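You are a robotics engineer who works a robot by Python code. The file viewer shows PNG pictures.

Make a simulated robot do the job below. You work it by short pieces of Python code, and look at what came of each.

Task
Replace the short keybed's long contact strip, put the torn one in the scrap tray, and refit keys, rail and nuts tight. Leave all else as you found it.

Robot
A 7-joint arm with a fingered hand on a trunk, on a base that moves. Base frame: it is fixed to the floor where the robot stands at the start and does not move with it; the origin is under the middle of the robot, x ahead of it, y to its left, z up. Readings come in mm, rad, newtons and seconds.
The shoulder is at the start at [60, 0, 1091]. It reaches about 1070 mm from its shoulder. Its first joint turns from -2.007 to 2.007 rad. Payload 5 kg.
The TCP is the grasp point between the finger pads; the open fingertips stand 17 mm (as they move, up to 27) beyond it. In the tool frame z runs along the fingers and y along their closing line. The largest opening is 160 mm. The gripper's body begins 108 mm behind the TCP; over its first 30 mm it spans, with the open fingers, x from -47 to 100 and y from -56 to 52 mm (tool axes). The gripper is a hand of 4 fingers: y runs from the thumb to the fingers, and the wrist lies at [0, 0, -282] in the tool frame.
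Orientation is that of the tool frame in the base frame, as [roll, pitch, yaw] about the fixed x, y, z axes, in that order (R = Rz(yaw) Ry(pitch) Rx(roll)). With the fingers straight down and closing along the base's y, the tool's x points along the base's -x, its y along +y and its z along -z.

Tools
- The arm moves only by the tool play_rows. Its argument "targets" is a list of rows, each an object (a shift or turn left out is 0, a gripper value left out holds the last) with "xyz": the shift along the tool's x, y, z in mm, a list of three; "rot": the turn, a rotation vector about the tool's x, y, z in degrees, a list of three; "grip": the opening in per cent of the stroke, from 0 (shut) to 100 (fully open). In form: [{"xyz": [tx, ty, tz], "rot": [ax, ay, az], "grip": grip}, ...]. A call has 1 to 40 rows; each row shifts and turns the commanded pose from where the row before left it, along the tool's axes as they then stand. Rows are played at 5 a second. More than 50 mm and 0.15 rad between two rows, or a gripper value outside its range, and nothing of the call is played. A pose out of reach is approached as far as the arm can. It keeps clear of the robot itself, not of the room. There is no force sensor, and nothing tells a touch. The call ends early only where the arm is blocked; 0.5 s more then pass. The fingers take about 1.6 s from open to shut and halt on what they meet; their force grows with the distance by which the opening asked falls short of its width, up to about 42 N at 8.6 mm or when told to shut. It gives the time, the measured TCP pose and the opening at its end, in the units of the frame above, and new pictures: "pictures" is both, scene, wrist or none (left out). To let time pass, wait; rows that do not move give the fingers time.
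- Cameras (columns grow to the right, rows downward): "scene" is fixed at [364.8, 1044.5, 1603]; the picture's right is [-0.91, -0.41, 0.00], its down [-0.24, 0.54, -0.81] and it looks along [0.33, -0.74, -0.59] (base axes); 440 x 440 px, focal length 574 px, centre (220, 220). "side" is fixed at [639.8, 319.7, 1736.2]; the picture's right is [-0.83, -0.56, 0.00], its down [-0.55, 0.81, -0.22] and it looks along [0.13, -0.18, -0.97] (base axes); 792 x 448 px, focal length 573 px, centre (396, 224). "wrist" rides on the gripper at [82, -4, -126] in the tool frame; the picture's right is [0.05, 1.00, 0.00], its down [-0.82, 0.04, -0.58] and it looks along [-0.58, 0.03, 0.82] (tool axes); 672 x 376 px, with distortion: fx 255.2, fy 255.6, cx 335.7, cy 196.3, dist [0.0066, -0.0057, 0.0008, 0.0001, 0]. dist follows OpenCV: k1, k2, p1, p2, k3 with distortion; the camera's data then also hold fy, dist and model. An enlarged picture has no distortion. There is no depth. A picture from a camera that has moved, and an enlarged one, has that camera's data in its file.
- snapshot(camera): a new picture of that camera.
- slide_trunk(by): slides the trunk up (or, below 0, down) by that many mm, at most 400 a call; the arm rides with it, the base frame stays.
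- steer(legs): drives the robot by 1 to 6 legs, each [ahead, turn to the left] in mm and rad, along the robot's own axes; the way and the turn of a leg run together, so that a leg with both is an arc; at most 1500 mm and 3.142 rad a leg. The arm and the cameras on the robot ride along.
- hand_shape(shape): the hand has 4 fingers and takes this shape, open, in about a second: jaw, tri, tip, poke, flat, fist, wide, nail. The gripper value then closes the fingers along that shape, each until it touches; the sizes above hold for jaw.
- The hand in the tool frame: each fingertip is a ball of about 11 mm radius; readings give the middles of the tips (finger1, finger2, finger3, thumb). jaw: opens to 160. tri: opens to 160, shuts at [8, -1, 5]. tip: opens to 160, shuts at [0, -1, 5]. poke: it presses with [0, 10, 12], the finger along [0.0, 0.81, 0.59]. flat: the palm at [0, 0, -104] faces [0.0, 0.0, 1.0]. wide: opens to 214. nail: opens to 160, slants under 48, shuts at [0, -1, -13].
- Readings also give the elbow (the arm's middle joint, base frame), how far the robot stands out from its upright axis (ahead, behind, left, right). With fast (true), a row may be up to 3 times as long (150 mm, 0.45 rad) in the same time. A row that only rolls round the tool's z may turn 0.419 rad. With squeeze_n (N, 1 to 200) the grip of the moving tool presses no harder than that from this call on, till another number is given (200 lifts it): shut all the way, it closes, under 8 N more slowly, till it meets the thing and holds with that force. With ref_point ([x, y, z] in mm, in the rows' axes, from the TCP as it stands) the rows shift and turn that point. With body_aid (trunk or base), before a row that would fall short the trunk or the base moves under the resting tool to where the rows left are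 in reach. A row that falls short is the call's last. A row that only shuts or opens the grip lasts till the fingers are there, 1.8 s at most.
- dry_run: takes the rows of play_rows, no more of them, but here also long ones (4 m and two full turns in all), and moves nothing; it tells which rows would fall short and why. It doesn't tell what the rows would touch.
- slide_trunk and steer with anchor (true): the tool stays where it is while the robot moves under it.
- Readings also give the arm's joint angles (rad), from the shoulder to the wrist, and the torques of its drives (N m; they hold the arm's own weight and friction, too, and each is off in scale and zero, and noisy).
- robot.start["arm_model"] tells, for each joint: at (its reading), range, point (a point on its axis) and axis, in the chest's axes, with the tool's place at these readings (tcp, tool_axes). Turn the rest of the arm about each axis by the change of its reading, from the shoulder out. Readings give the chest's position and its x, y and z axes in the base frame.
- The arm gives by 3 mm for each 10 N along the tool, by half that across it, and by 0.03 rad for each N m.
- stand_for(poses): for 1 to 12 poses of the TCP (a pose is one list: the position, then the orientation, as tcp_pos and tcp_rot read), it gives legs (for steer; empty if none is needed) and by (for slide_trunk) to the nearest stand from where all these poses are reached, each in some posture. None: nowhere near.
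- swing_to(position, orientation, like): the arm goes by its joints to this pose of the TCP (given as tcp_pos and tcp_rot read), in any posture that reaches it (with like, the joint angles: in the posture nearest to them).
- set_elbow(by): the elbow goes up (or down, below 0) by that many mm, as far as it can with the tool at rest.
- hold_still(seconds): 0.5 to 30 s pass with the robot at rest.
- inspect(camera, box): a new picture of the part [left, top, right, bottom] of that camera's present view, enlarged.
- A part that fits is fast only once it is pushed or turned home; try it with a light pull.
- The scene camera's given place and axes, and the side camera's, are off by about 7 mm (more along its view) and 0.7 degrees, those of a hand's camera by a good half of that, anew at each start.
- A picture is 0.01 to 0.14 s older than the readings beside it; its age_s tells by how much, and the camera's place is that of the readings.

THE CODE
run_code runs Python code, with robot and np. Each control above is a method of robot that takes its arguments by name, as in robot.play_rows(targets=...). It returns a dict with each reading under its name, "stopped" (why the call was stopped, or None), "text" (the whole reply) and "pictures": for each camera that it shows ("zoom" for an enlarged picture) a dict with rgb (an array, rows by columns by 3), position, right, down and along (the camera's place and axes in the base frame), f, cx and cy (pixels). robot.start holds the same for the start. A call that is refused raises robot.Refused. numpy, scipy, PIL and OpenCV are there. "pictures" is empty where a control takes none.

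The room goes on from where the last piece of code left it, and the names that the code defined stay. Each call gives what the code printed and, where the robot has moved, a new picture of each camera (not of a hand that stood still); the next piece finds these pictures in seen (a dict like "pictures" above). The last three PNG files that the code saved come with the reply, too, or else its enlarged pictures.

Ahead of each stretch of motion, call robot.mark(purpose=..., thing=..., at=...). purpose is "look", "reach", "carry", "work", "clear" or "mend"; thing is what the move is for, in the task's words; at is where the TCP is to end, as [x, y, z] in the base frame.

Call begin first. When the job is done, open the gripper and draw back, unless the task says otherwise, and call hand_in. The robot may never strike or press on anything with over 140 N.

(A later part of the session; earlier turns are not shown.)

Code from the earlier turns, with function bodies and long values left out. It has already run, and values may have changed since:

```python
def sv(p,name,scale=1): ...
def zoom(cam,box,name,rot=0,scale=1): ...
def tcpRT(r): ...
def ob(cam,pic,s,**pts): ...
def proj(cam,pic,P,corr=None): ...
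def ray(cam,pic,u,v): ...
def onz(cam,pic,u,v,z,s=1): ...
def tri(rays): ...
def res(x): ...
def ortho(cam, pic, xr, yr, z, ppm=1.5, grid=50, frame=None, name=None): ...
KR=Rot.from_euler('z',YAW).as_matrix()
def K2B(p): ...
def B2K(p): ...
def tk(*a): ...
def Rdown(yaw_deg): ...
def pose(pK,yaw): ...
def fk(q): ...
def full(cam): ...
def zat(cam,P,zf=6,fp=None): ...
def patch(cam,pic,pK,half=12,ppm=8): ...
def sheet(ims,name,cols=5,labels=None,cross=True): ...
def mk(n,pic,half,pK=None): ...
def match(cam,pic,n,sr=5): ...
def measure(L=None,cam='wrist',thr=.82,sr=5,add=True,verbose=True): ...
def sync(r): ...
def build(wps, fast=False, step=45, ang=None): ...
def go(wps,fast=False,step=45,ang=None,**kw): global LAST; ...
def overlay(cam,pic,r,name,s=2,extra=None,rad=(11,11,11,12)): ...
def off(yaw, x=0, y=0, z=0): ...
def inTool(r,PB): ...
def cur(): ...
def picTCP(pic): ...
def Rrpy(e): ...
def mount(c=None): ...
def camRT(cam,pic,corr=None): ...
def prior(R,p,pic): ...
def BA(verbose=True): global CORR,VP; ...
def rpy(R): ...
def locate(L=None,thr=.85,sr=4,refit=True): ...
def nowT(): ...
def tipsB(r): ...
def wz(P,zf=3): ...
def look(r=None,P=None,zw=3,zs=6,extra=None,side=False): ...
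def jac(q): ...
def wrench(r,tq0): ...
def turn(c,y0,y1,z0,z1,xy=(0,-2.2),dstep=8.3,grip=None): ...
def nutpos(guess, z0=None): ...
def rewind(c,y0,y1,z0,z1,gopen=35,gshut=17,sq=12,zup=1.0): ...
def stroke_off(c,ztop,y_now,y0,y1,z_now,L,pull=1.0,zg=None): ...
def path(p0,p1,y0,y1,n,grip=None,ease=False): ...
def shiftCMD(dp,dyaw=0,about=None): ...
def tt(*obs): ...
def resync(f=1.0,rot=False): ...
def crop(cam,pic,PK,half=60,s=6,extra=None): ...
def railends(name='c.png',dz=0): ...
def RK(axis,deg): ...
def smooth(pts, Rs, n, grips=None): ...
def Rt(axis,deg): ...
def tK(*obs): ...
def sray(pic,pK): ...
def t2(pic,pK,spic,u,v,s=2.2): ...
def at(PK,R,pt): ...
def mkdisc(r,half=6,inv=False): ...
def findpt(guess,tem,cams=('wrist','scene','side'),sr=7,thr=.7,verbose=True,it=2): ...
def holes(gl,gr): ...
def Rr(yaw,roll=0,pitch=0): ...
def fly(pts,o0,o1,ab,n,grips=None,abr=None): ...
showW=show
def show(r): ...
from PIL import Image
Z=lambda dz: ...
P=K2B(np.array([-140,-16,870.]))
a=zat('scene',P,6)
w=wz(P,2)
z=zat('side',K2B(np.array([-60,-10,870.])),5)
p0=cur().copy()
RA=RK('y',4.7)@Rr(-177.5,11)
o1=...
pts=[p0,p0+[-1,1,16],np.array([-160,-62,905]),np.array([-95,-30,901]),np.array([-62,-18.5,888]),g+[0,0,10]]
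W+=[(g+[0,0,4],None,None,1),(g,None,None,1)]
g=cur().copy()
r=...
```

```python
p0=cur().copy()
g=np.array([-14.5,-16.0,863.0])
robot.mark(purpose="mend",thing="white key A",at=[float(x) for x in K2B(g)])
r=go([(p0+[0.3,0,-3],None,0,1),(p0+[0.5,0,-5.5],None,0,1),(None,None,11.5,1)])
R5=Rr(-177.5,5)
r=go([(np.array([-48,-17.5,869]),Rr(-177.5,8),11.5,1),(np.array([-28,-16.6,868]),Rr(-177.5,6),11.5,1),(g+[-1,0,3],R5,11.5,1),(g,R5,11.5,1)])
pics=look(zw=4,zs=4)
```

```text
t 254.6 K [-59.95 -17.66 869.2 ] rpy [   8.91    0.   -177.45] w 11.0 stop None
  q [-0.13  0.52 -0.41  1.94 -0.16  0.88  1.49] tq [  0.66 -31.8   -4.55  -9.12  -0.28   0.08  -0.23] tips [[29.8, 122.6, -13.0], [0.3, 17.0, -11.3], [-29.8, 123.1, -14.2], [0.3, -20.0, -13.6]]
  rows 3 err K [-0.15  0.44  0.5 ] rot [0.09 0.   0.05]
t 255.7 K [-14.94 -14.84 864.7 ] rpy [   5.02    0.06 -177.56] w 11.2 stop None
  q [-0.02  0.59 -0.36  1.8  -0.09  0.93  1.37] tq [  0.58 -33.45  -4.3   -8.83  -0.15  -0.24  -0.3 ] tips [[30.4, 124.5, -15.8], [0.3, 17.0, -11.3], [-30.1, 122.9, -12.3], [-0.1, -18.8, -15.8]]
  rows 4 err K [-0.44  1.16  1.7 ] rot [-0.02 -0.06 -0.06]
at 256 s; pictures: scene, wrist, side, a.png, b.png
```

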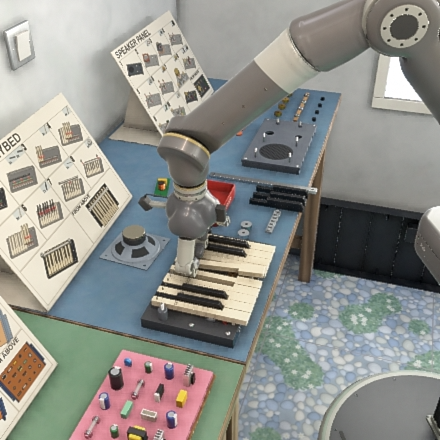

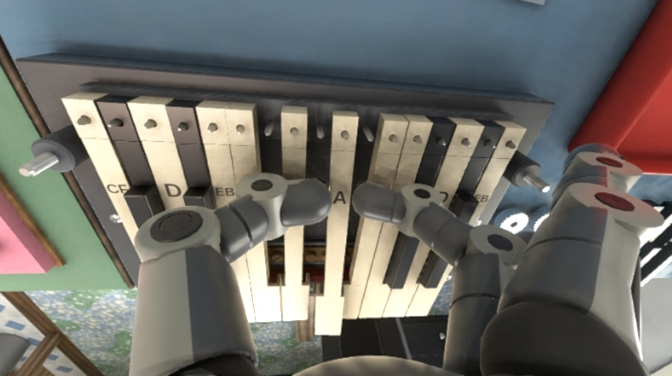

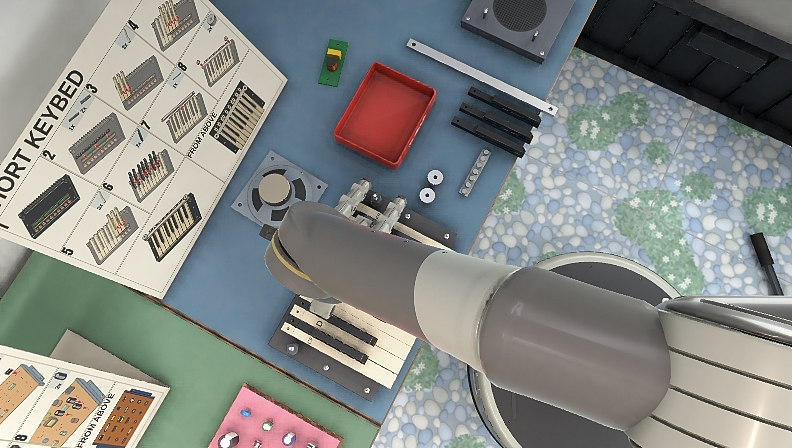

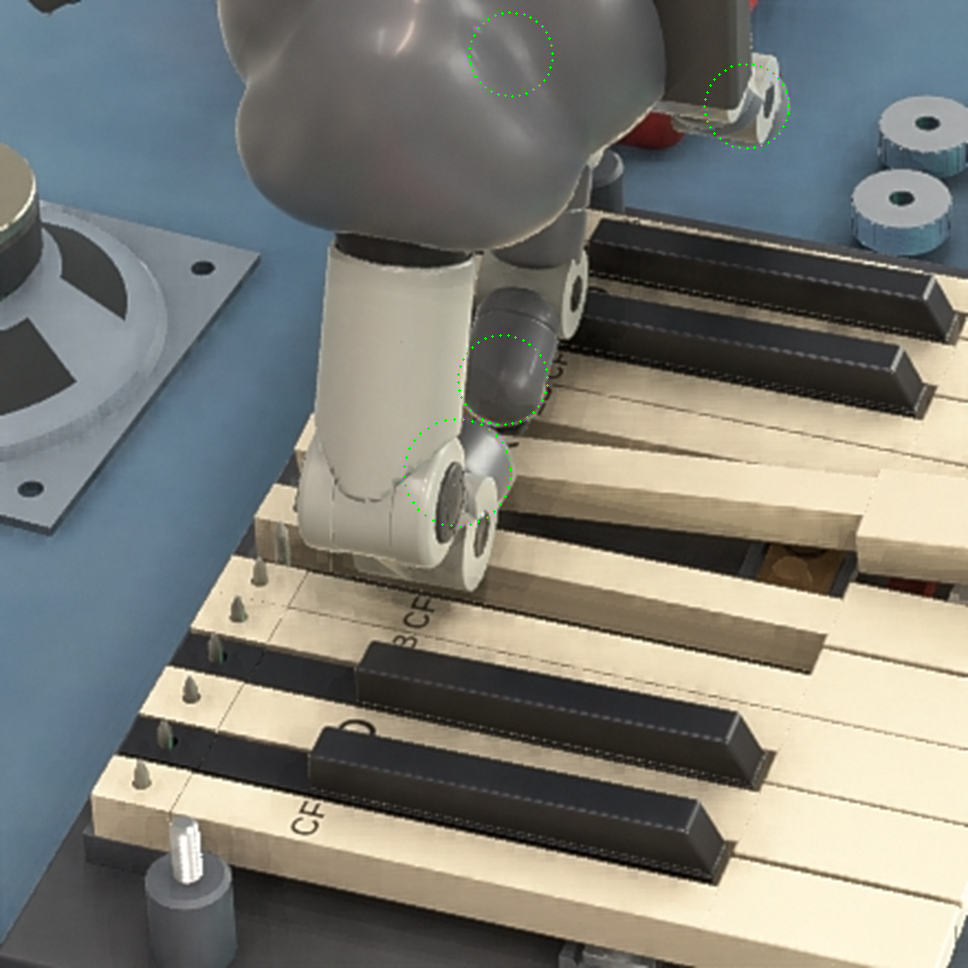

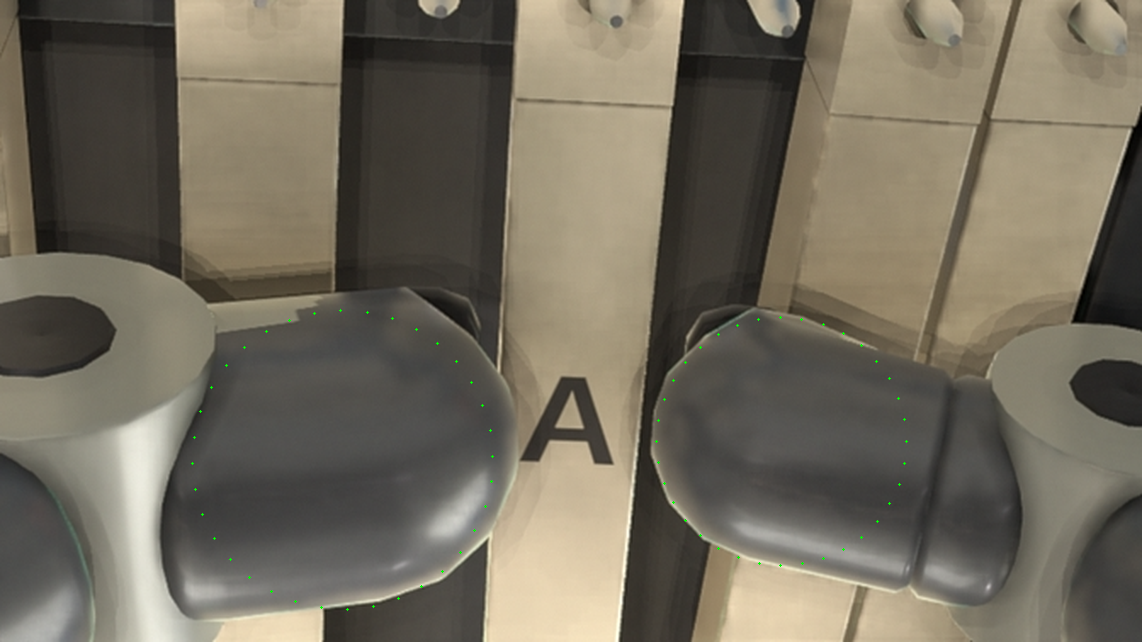

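```python
g=np.array([-13.0,-15.0,862.3])
r=go([(g+[0,0,0.6],Rr(-177.5,2.5),None,1),(g,None,None,1)])
pics=look(zw=4,zs=4)
```

```text
t 256.4 K [-12.96 -15.16 863.3 ] rpy [   2.61    0.06 -177.56] w 11.3 stop None
  q [ 0.02  0.59 -0.33  1.8  -0.05  0.93  1.33] tq [  0.27 -33.15  -3.79  -8.31   0.05  -0.04  -0.22] tips [[30.4, 124.5, -15.8], [-0.5, 16.0, -11.8], [-30.1, 122.9, -12.3], [0.1, -17.4, -14.1]]
  rows 2 err K [ 0.04 -0.16  1.  ] rot [-0.11 -0.06 -0.06]
at 256 s; pictures: scene, wrist, side, a.png, b.png
```

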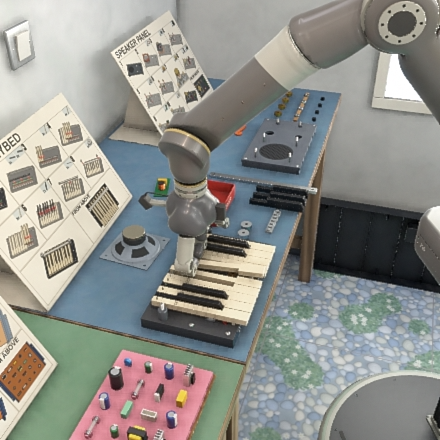

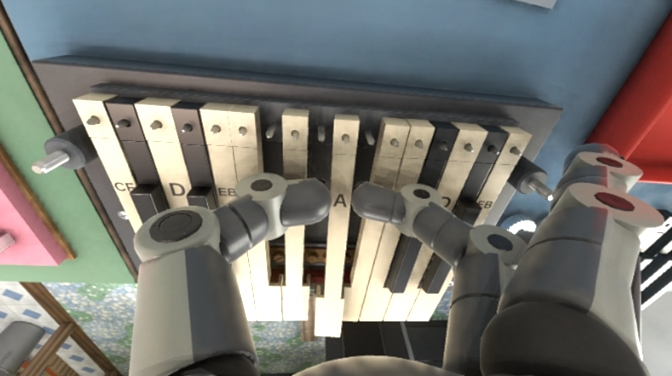

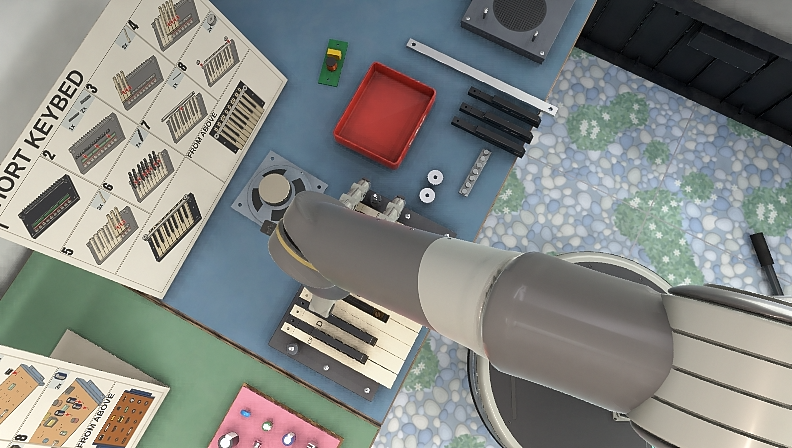

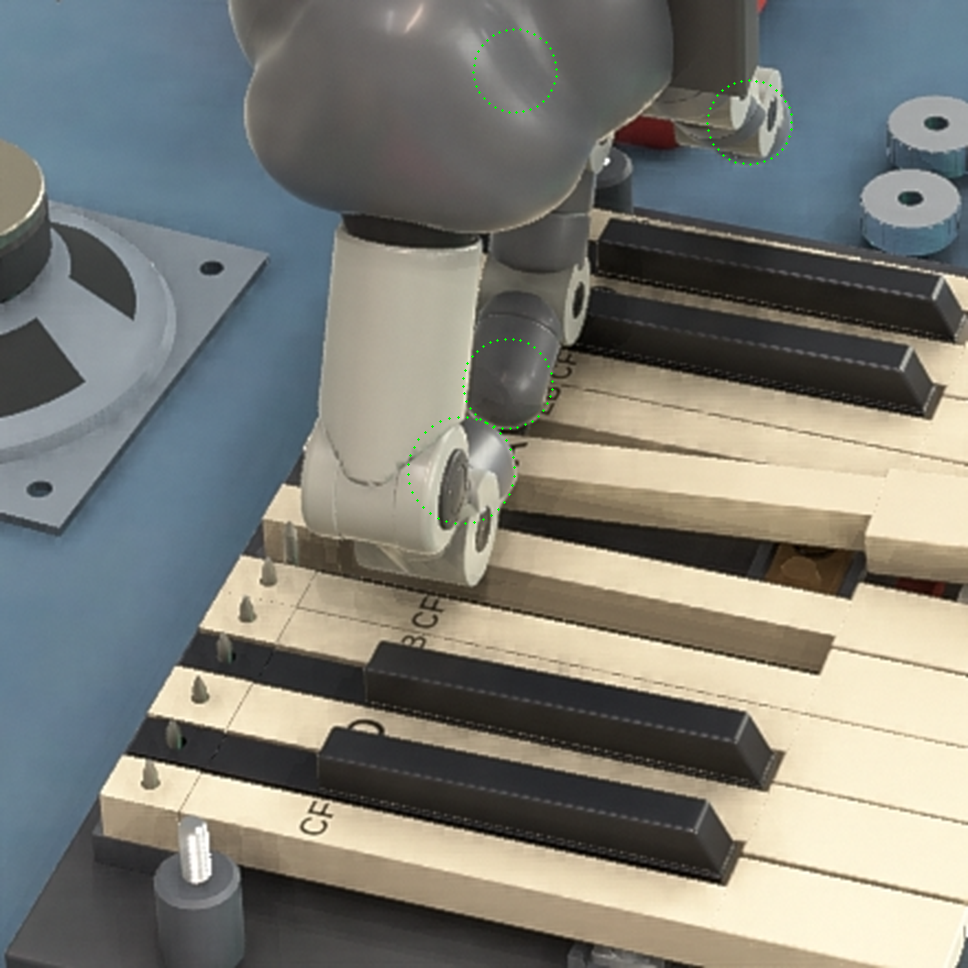

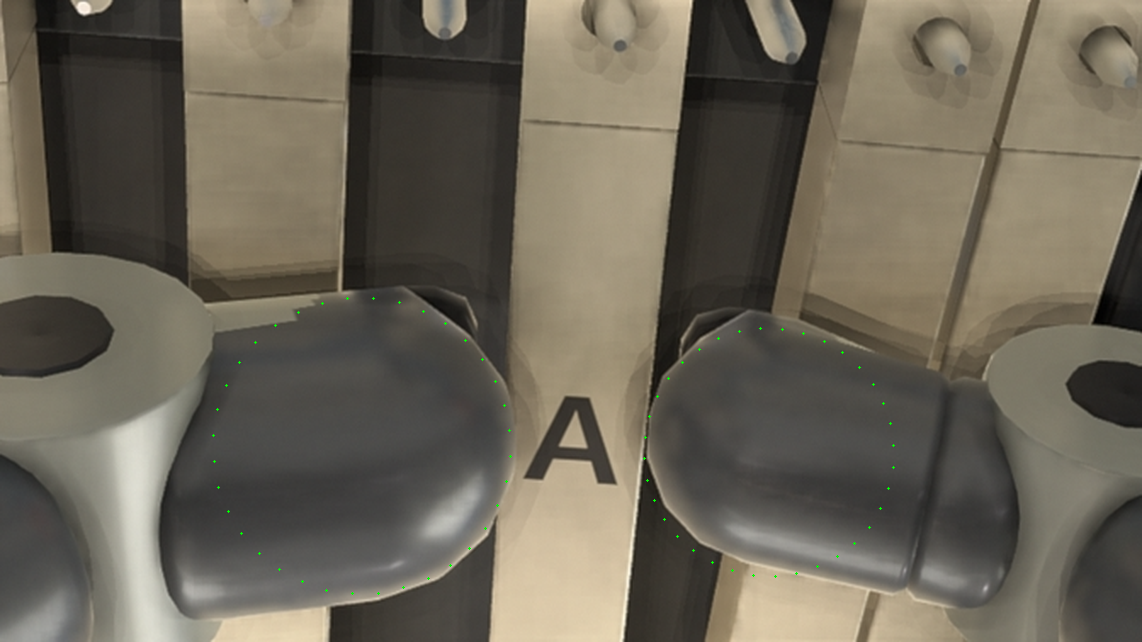

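```python
g=cur().copy()
robot.mark(purpose="carry",thing="white key A",at=[float(x) for x in K2B(np.array([145,188,828.]))])
r=go([(None,None,0,1),(g+[0,0,4],None,0,1),(g+[0,0,9.5],None,0,1),(g+[0,0,15],None,0,1),(g+[0,0,21],None,0,1)],squeeze_n=14)
pics=look(P=np.array([-60,-15,875.]),zw=1.5,zs=3.5)
```

```text
t 258.1 K [-13.28 -14.42 883.3 ] rpy [   2.61    0.17 -177.62] w 4.2 stop None
  q [ 0.01  0.56 -0.34  1.79 -0.08  0.97  1.32] tq [  0.3  -34.06  -4.44 -10.12  -0.22   0.19  -0.28] tips [[30.3, 96.9, 3.3], [-0.7, 12.9, -11.5], [-30.0, 104.5, 1.3], [-0.1, -16.0, -14.5]]
  rows 5 err K [-0.28  0.58 -0.  ] rot [-0.1  -0.18 -0.12]
at 258 s; pictures: scene, wrist, side, a.png, b.png
```

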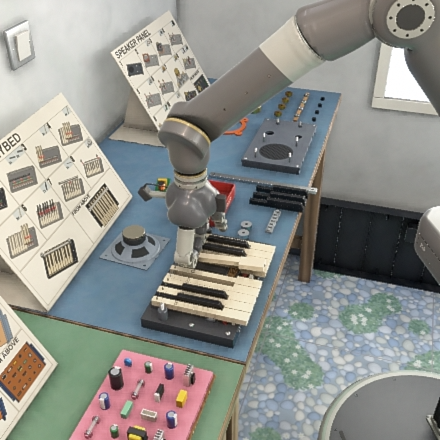

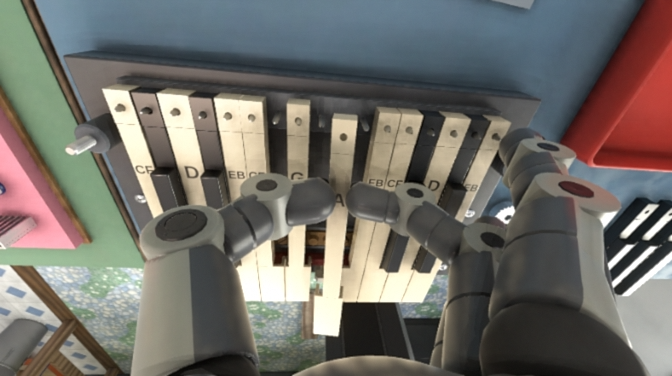

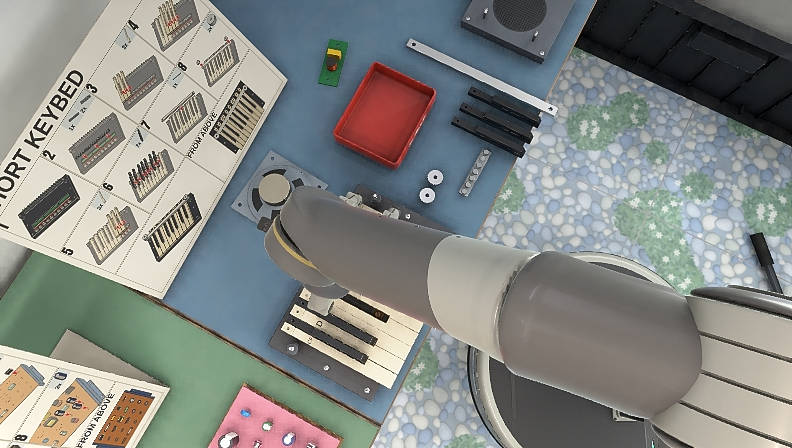

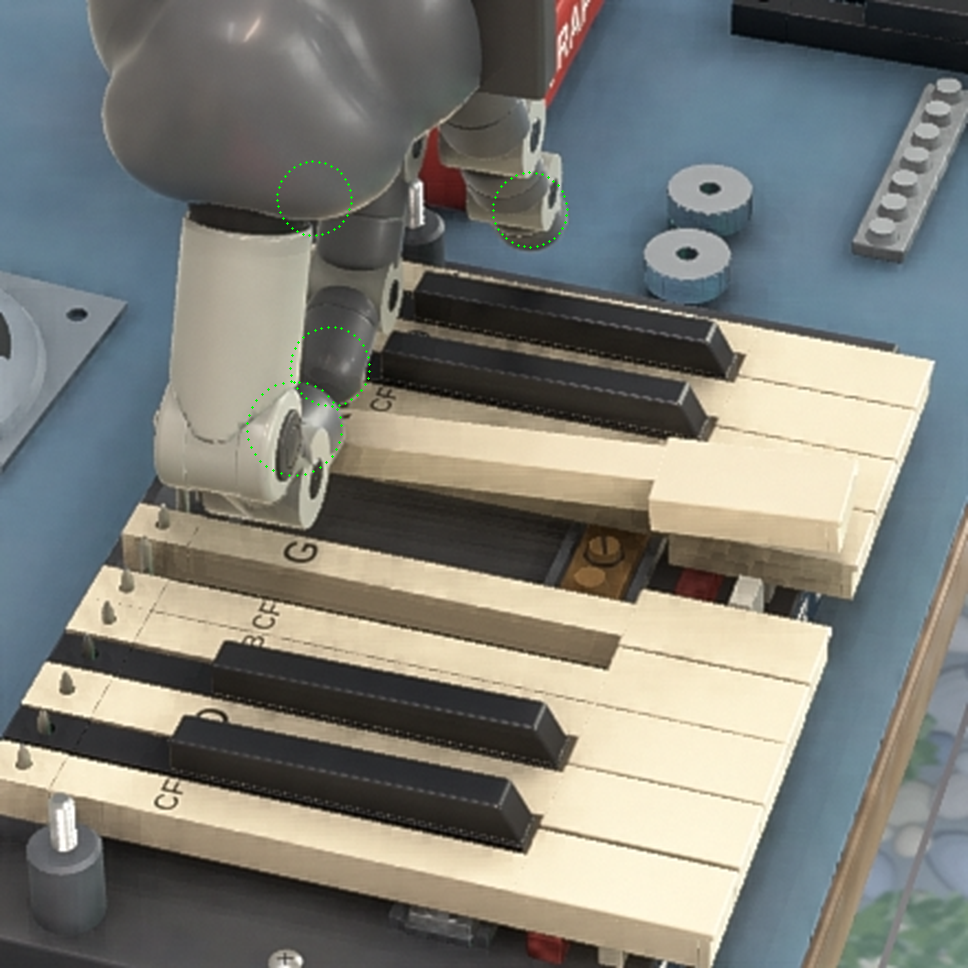

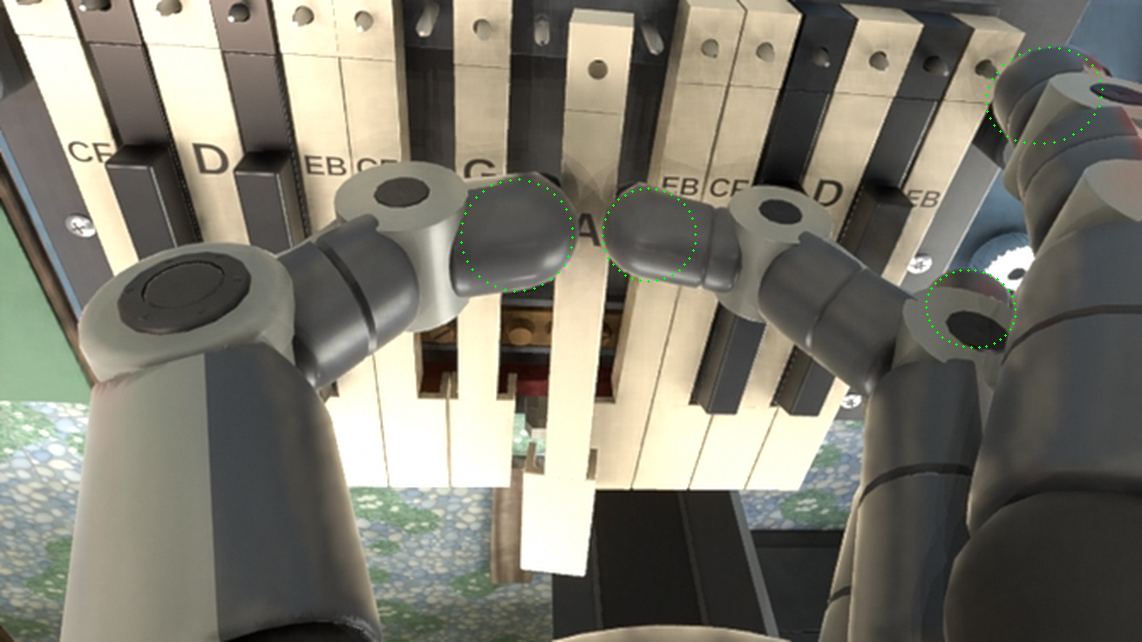

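```python
w0=robot.snapshot(camera='wrist')['pictures']['wrist']['rgb']
p0=cur().copy()
pts=[p0,p0+[2,3,14],np.array([10,20,906]),np.array([85,115,905]),np.array([145,180,872]),np.array([154,187,848]),np.array([155,188,834])]
W=fly(pts,(-177.5,2.5,0),(-180,7,4.7),(0.15,0.8),17)
print(off(W[-1][1],-100,0,0))
rows=build(W)[0]; print(robot.dry_run(targets=rows)['text'][:200])
r=go(W)
pics=look(P=np.array([110,188,830.]),zw=1.2,zs=3)
w1=robot.snapshot(camera='wrist')['pictures']['wrist']['rgb']
Image.fromarray(np.hstack([w0[100:350,300:390],w1[100:350,300:390]])).resize((720,1000),Image.LANCZOS).save('c.png')
```

```text
[-99.66  -1.    -8.13]
every row is in reach
fingertips at the last pose, as now bent (base frame): [[963.0, 383.0, 845.0], [922.0, 464.0, 847.0], [904.0, 369.0, 843.0], [919.0, 492.0, 845.0]]
t 262.0 K [155.29 188.59 834.  ] rpy [   6.74    4.41 -179.34] w 0.3 stop None
  q [-0.1   1.2  -0.37  0.72 -0.21  1.46  1.52] tq [  0.17 -51.86  -4.98 -10.95  -0.29  -0.16  -0.19] tips [[29.7, 111.0, -4.5], [0.2, 7.4, -12.1], [-29.7, 105.9, 0.6], [-0.8, -10.8, -13.8]]
  rows 17 err K [ 0.29  0.59 -0.  ] rot [0.28 0.26 0.11]
at 262 s; pictures: scene, wrist, side, a.png, b.png, c.png
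```

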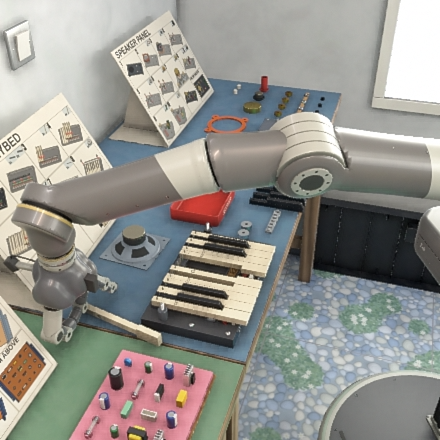

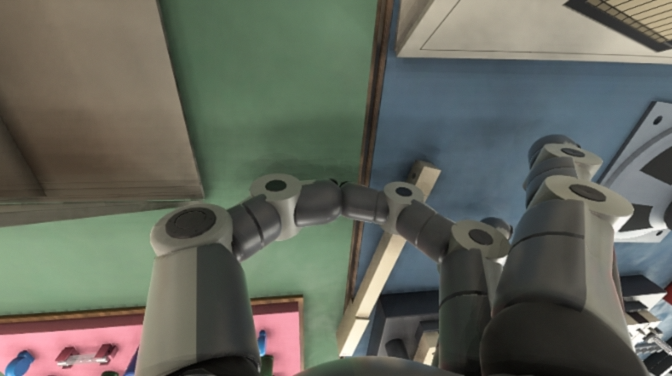

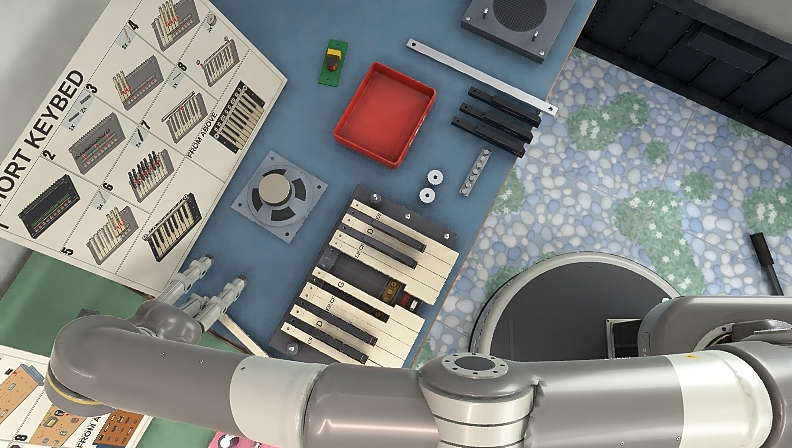

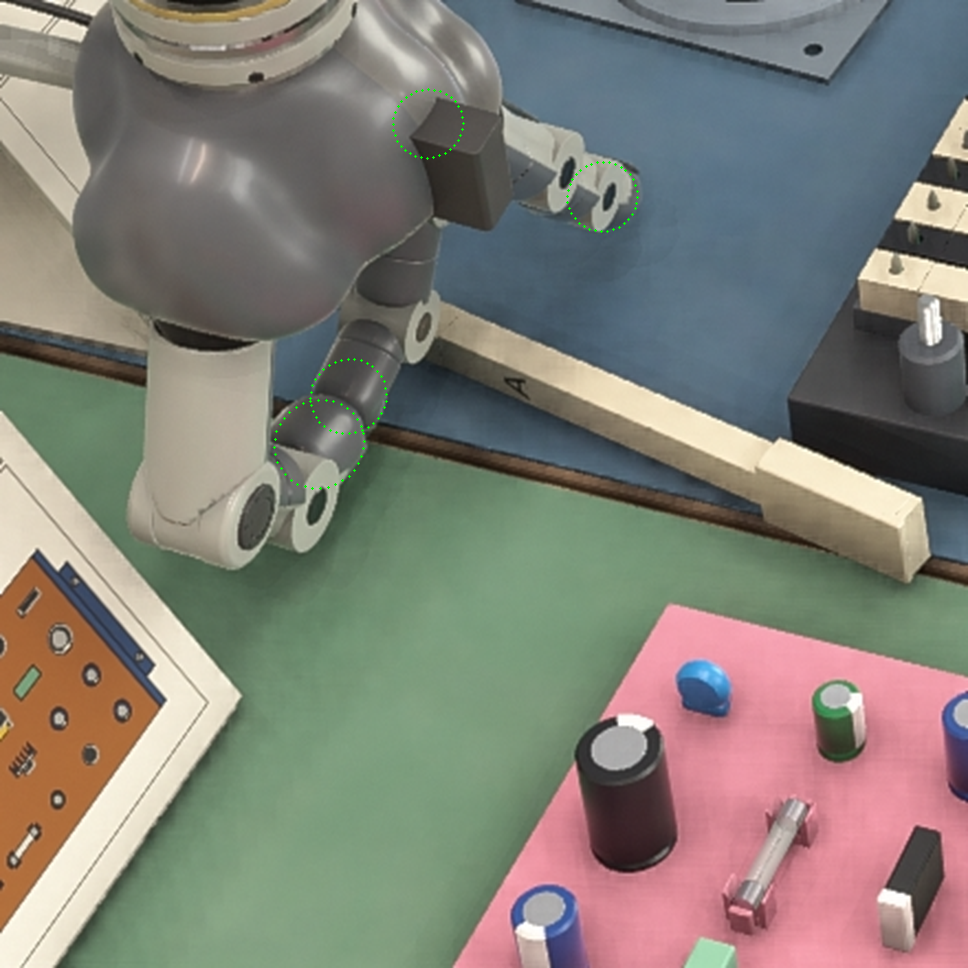

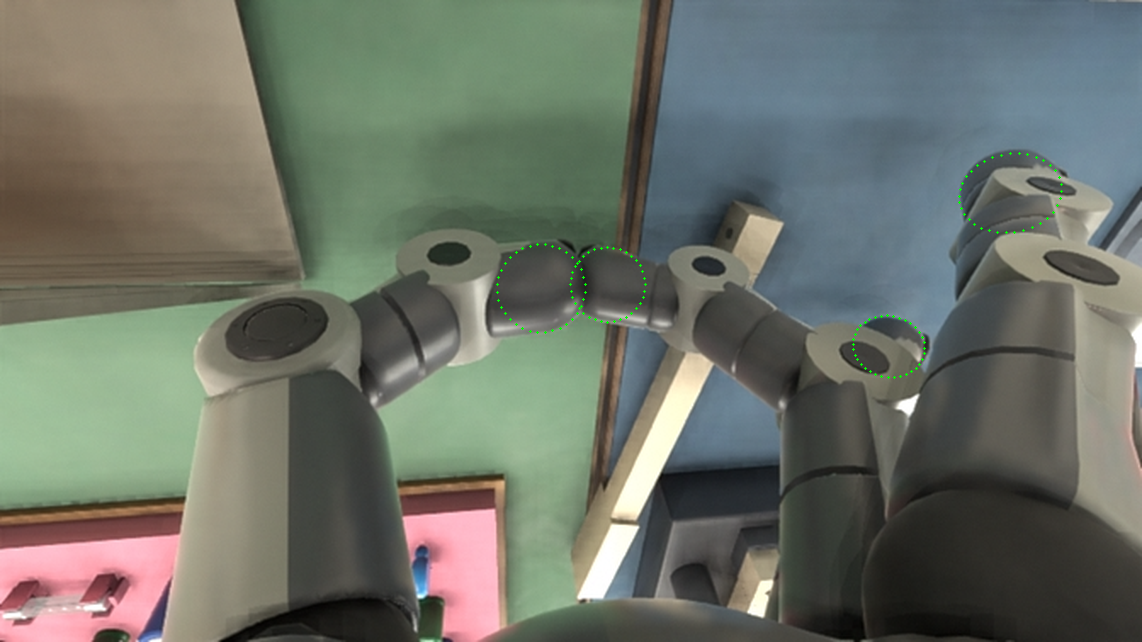

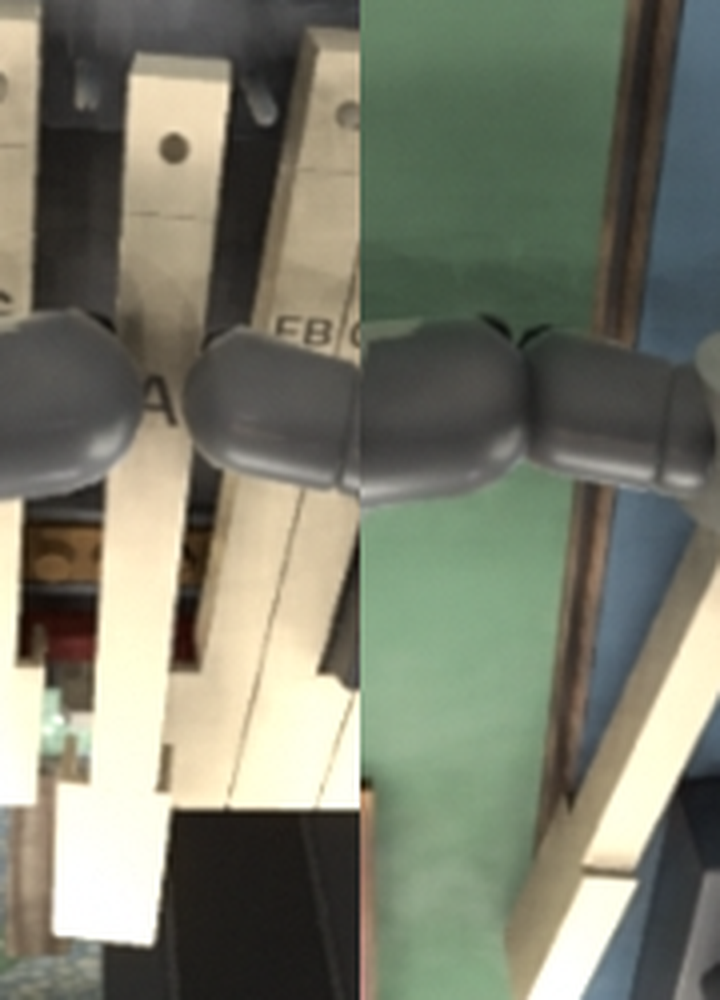

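```python
P=K2B(np.array([70,160,828.]))
a=zat('scene',P,4.5); Image.fromarray(a['rgb']).resize((968,968),Image.LANCZOS).save('a.png')
w=robot.inspect(camera='wrist',box=[300,140,480,376])['pictures']['zoom']; Image.fromarray(w['rgb']).resize((1344,756),Image.LANCZOS).save('b.png')
s=zat('side',P,5); Image.fromarray(s['rgb']).resize((1188,672),Image.LANCZOS).save('c.png')
```

```text
at 262 s; pictures: a.png, b.png, c.png
```

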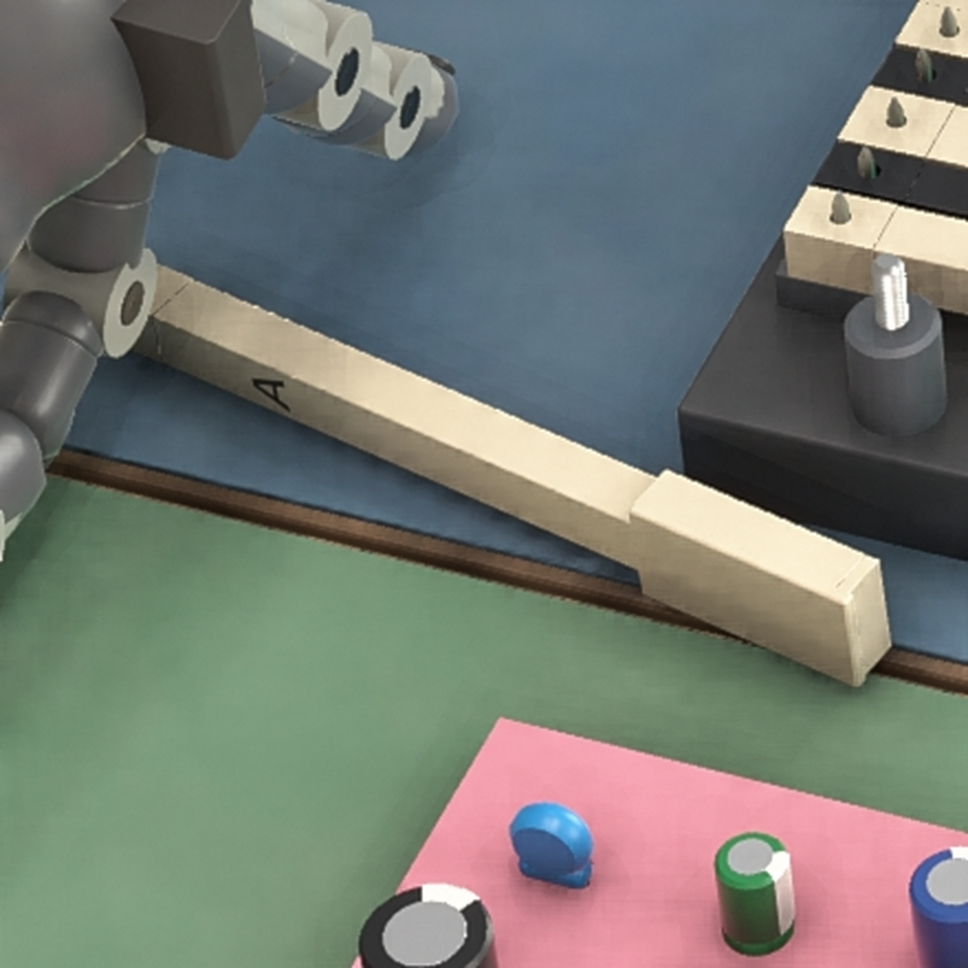

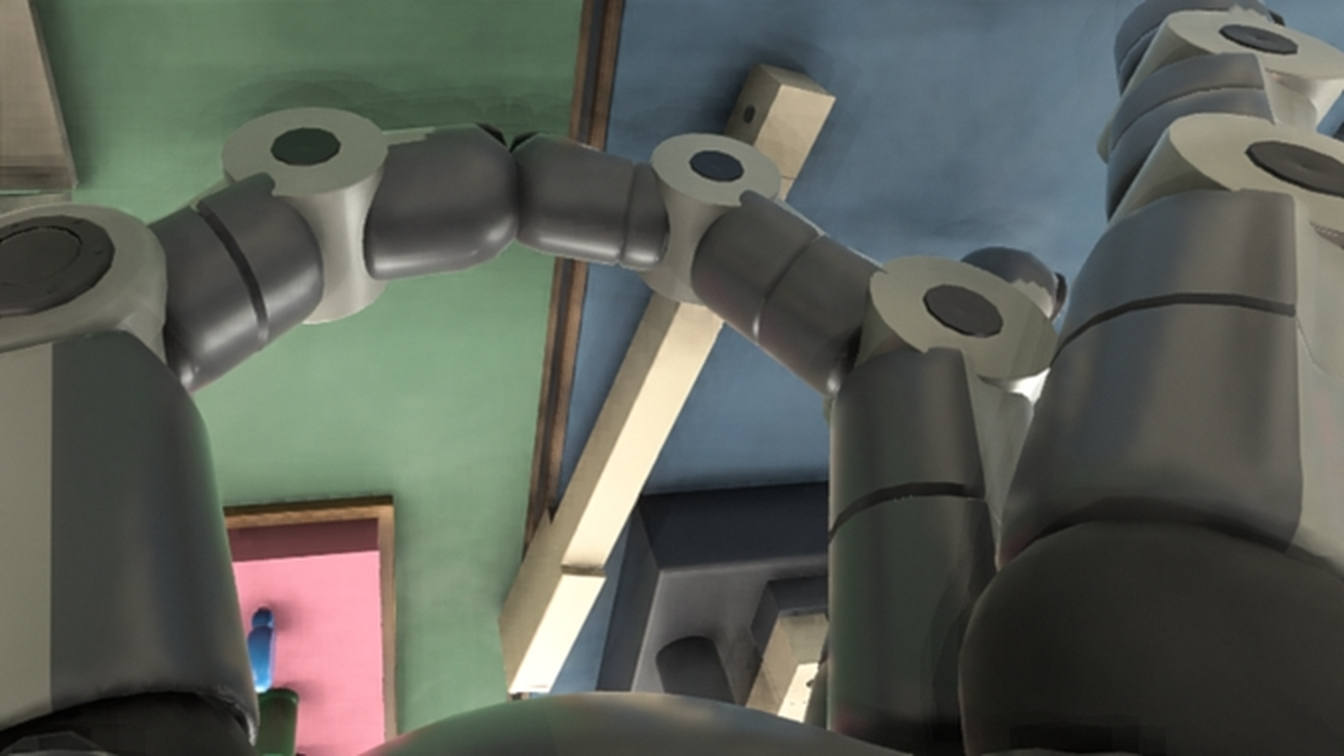

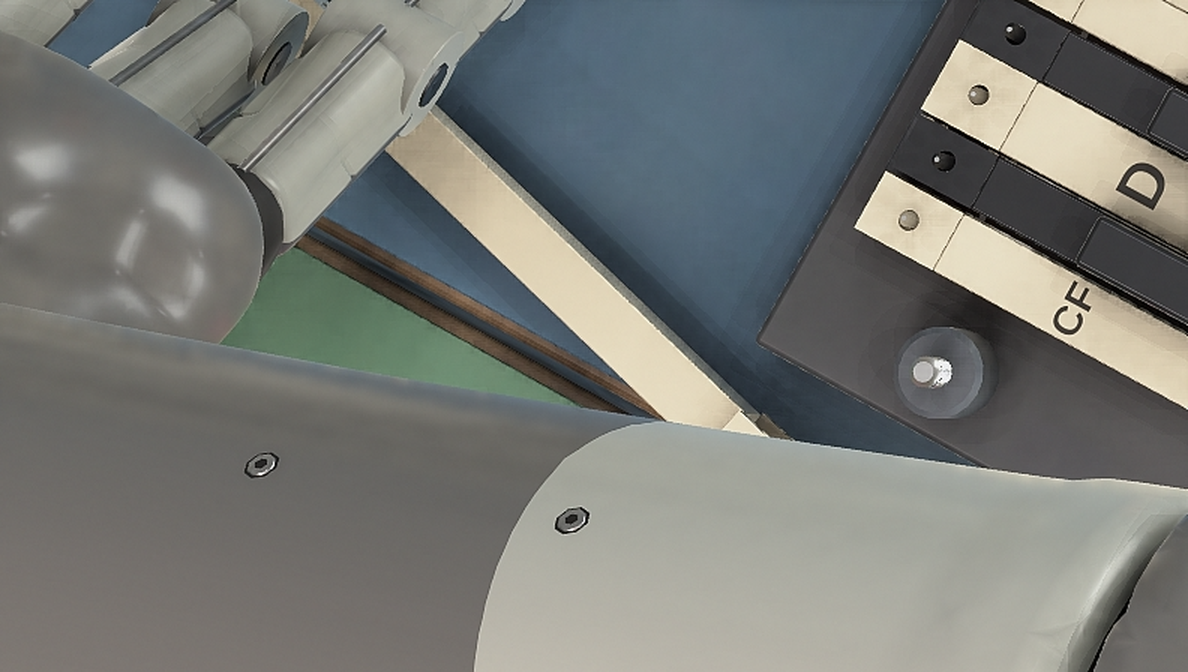

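```python
print('head rear up/topface',tK(('scene',a,2.2,630,512),('wrist',w,2,562,573)))
print('head rear up/bottomface',tK(('scene',a,2.2,665,471),('wrist',w,2,604,576),('side',s,1.5,741,408)))
print('head front up/topface',tK(('scene',a,2.2,845,600),('wrist',w,2,511,692)))
for n,u,v,z in [('front low top',857,683,820),('front low bottom',889,647,820),('front up bottom',879,561,844),('seam up top',160,316,833.5),('seam up bottom',192,279,833.5),('base corner',680,408,842.3),('pink corner',500,718,845)]:
    print(n,B2K(onz('scene',a,u,v,z,2.2)))
print('rear up top/bottom',B2K(onz('wrist',w,790,90,832.5,2)),B2K(onz('wrist',w,835,97,832.5,2)))
print('pink corner tri',tK(('scene',a,2.2,500,718),('wrist',w,2,379,550)))
```

```text
head rear up/topface [ 36.88 168.84 840.72]
head rear up/bottomface [ 34.68 157.18 840.83]
head front up/topface [-10.6  179.52 843.78]
front low top [-10.43 176.96 820.  ]
front low bottom [-12.68 167.09 820.  ]
front up bottom [-12.88 168.4  844.  ]
seam up top [148.79 141.74 833.5 ]
seam up bottom [147.76 130.71 833.5 ]
base corner [ 38.31 142.19 842.3 ]
pink corner [ 36.07 223.85 845.  ]
rear up top/bottom [167.38 136.47 832.5 ] [165.88 126.99 832.5 ]
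pink corner tri [ 41.85 215.02 833.25]
at 262 s; pictures: none, as the robot has not moved
```

```python
R0=Rr(-177.5,2.5)
# key corners in K at pick (relative to TCP at z 863.3, u -13)
tp=np.array([-13,-15.1,863.3])
ptsK=[np.array(x)-tp for x in [(-155.3,-9.6,867.2),(-155.3,-31.5,868.4),(-106,-7.1,863.2),(-106,-29,864.4),(-60,-11,860),(-60,-23.4,860),(28,-7.5,853),(28,-20,853)]]
Rk0=KR.T@R0
for w_ in W:
    Rk=KR.T@w_[1]; Q=[w_[0]+Rk@Rk0.T@p for p in ptsK]
    print(np.round(w_[0]),'head front',np.round(Q[0]),np.round(Q[1]),'head rear R',np.round(Q[3]))
```

```text
[-11. -13. 889.] head front [-154.   -7.  893.] [-154.  -29.  894.] head rear R [-104.  -26.  890.]
[ -8.  -7. 896.] head front [-150.   -2.  900.] [-150.  -24.  901.] head rear R [-101.  -21.  897.]
[ -1.   3. 901.] head front [-143.    9.  905.] [-143.  -13.  906.] head rear R [-94. -11. 902.]
[  9.  17. 905.] head front [-134.   24.  907.] [-134.    2.  909.] head rear R [-84.   4. 905.]
[ 21.  34. 906.] head front [-121.   40.  907.] [-122.   18.  909.] head rear R [-72.  21. 906.]
[ 35.  51. 906.] head front [-107.   59.  906.] [-108.   37.  908.] head rear R [-58.  39. 905.]
[ 50.  70. 905.] head front [-93.  78. 905.] [-93.  56. 906.] head rear R [-44.  58. 904.]
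[ 65.  90. 905.] head front [-77.  98. 903.] [-78.  76. 905.] head rear R [-28.  77. 903.]
[ 80. 109. 904.] head front [-62. 118. 901.] [-62.  96. 903.] head rear R [-13.  97. 901.]
[ 96. 127. 899.] head front [-46. 136. 894.] [-47. 114. 896.] head rear R [  3. 115. 895.]
[111. 143. 891.] head front [-31. 153. 884.] [-32. 131. 887.] head rear R [ 18. 132. 886.]
[126. 159. 883.] head front [-16. 169. 875.] [-17. 147. 878.] head rear R [ 32. 148. 878.]
[138. 172. 875.] head front [ -4. 183. 867.] [ -5. 161. 869.] head rear R [ 45. 162. 869.]
[147. 181. 864.] head front [  5. 192. 855.] [  4. 170. 858.] head rear R [ 54. 171. 858.]
[152. 185. 851.] head front [ 10. 196. 843.] [  9. 174. 845.] head rear R [ 59. 175. 845.]
[154. 187. 841.] head front [ 12. 198. 832.] [ 11. 176. 835.] head rear R [ 61. 177. 835.]
[155. 188. 834.] head front [ 13. 199. 825.] [ 12. 177. 828.] head rear R [ 62. 177. 828.]
at 262 s; pictures: none, as the robot has not moved
```

```python
resync()
p0=cur().copy()
g=np.array([81.8,151.5,832.0])
robot.mark(purpose="mend",thing="white key A",at=[float(x) for x in K2B(g)])
pts=[p0,p0+[-4,-2,25],np.array([125,172,895]),np.array([95,158,905]),np.array([84,153,890]),g+[0,0,25],g+[0,0,12]]
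W=fly(pts,(-180,7,4.7),(-13.3,4,0),(0.14,0.86),24,grips=([0,0.08,0.2,1],[0,0,11,11]))
rows=build(W,ang=8.5)[0]; print(len(rows),robot.dry_run(targets=rows)['text'][:100])
showW(W)
```

```text
36 every row is in reach
fingertips at the last pose, as now bent (base frame): [[836.0, 543.0, 856.0],
[154.5 188.3 836. ] 2.4 0.0 0.0
[153.8 188.  839.5] 3.7 0.0 0.3
[152.9 187.5 844.2] 4.8 0.0 4.1
[151.6 186.8 849.7] 5.7 4.2 7.9
[149.6 185.8 855.9] 6.5 7.5 11.0
[146.8 184.2 862.4] 7.3 8.4 11.0
[143.  182.1 869.1] 8.0 9.3 11.0
[138.4 179.5 875.9] 8.6 9.9 11.0
[133.3 176.7 882.8] 9.1 10.5 11.0
[127.4 173.6 889.3] 9.3 10.9 11.0
[120.6 170.1 894.6] 9.3 11.2 11.0
[112.9 166.4 898.4] 9.4 11.3 11.0
[104.8 162.6 900.5] 9.1 11.3 11.0
[ 97.4 159.1 900.1] 8.2 11.2 11.0
[ 91.4 156.3 896.4] 7.6 10.9 11.0
[ 87.1 154.4 890.1] 7.9 10.5 11.0
[ 84.6 153.1 882.5] 8.1 9.9 11.0
[ 83.3 152.5 874.8] 7.9 9.3 11.0
[ 82.7 152.1 867.4] 7.4 8.5 11.0
[ 82.3 151.8 860.7] 6.7 7.5 11.0
[ 82.1 151.7 854.9] 5.8 4.2 11.0
[ 81.9 151.6 850.1] 4.8 0.0 11.0
[ 81.8 151.5 846.4] 3.7 0.0 11.0
[ 81.8 151.5 844. ] 2.4 0.0 11.0
at 262 s; pictures: scene, wrist, side
```

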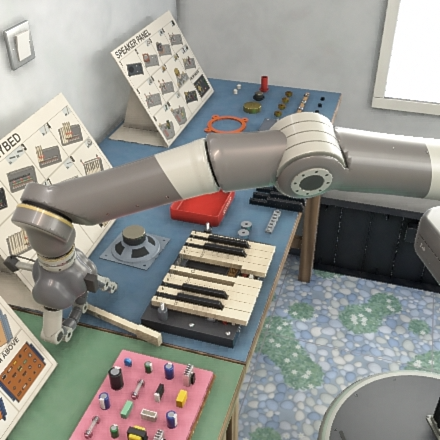

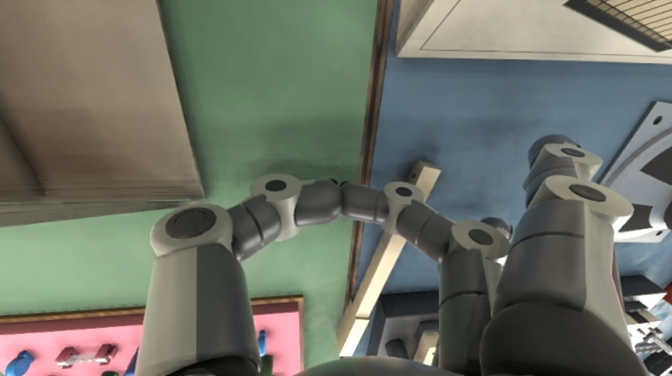

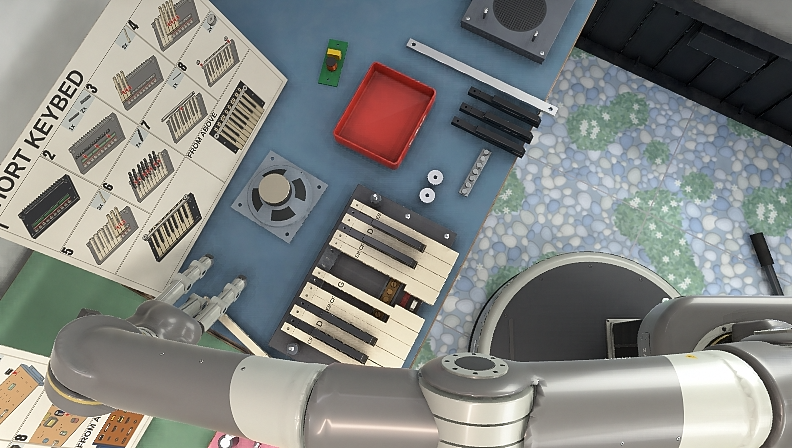

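```python
pts=[p0,p0+[-6,-3,28],np.array([110,165,898]),np.array([86,153,912]),np.array([82,151.5,905]),g+[0,0,45],g+[0,0,12]]
W=fly(pts,(-180,7,4.7),(-13.3,4,0),(0.22,0.8),24,grips=([0,0.08,0.2,1],[0,0,11,11]))
for w_ in W:
    print(np.round(w_[0]),np.round(w_[0]+off(w_[1],30,138,-14)),np.round(w_[0]+off(w_[1],-30,138,-14)))
r=go(W,fast=True)
pics=look(zw=3,zs=4)
```

```text
[154. 188. 836.] [183.  53. 869.] [123.  53. 864.]
[153. 188. 840.] [182.  53. 873.] [122.  52. 868.]
[152. 187. 845.] [181.  52. 878.] [121.  52. 873.]
[151. 186. 851.] [179.  51. 884.] [119.  51. 879.]
[148. 185. 857.] [177.  50. 890.] [117.  50. 885.]
[144. 183. 863.] [187.  52. 896.] [128.  45. 892.]
[139. 181. 870.] [204.  58. 902.] [147.  42. 898.]
[133. 177. 876.] [221.  70. 908.] [167.  42. 904.]
[127. 174. 882.] [235.  87. 913.] [189.  49. 910.]
[120. 170. 889.] [245. 110. 919.] [208.  63. 916.]
[112. 166. 895.] [248. 138. 924.] [224.  83. 921.]
[104. 162. 901.] [243. 168. 929.] [233. 108. 927.]
[ 97. 158. 905.] [230. 197. 933.] [235. 137. 930.]
[ 90. 155. 906.] [210. 225. 933.] [229. 168. 931.]
[ 85. 153. 902.] [186. 249. 928.] [217. 198. 927.]
[ 83. 152. 895.] [160. 268. 920.] [202. 225. 919.]
[ 82. 152. 886.] [134. 281. 911.] [184. 247. 910.]
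[ 82. 152. 877.] [110. 289. 901.] [165. 264. 901.]
[ 82. 152. 869.] [ 88. 291. 893.] [146. 276. 893.]
[ 82. 152. 862.] [ 84. 291. 886.] [142. 278. 886.]
[ 82. 152. 856.] [ 84. 291. 879.] [142. 278. 879.]
[ 82. 152. 851.] [ 84. 291. 874.] [142. 278. 874.]
[ 82. 152. 847.] [ 84. 291. 870.] [142. 278. 870.]
[ 82. 152. 844.] [ 84. 291. 868.] [142. 278. 868.]
t 267.2 K [ 83.93 150.63 843.3 ] rpy [  4.22   0.06 -13.35] w 10.2 stop None
  q [ 0.3   0.9   0.33  1.28 -0.54  1.13 -1.13] tq [  0.11 -44.31   0.2  -10.98   0.03   0.    -0.23] tips [[30.2, 125.2, -14.8], [-0.3, 16.4, -11.6], [-30.3, 122.1, -11.7], [-0.1, -17.9, -14.2]]
  rows 24 err K [ 2.13 -0.87 -0.7 ] rot [ 0.22  0.01 -0.05]
at 267 s; pictures: scene, wrist, side, a.png, b.png
```

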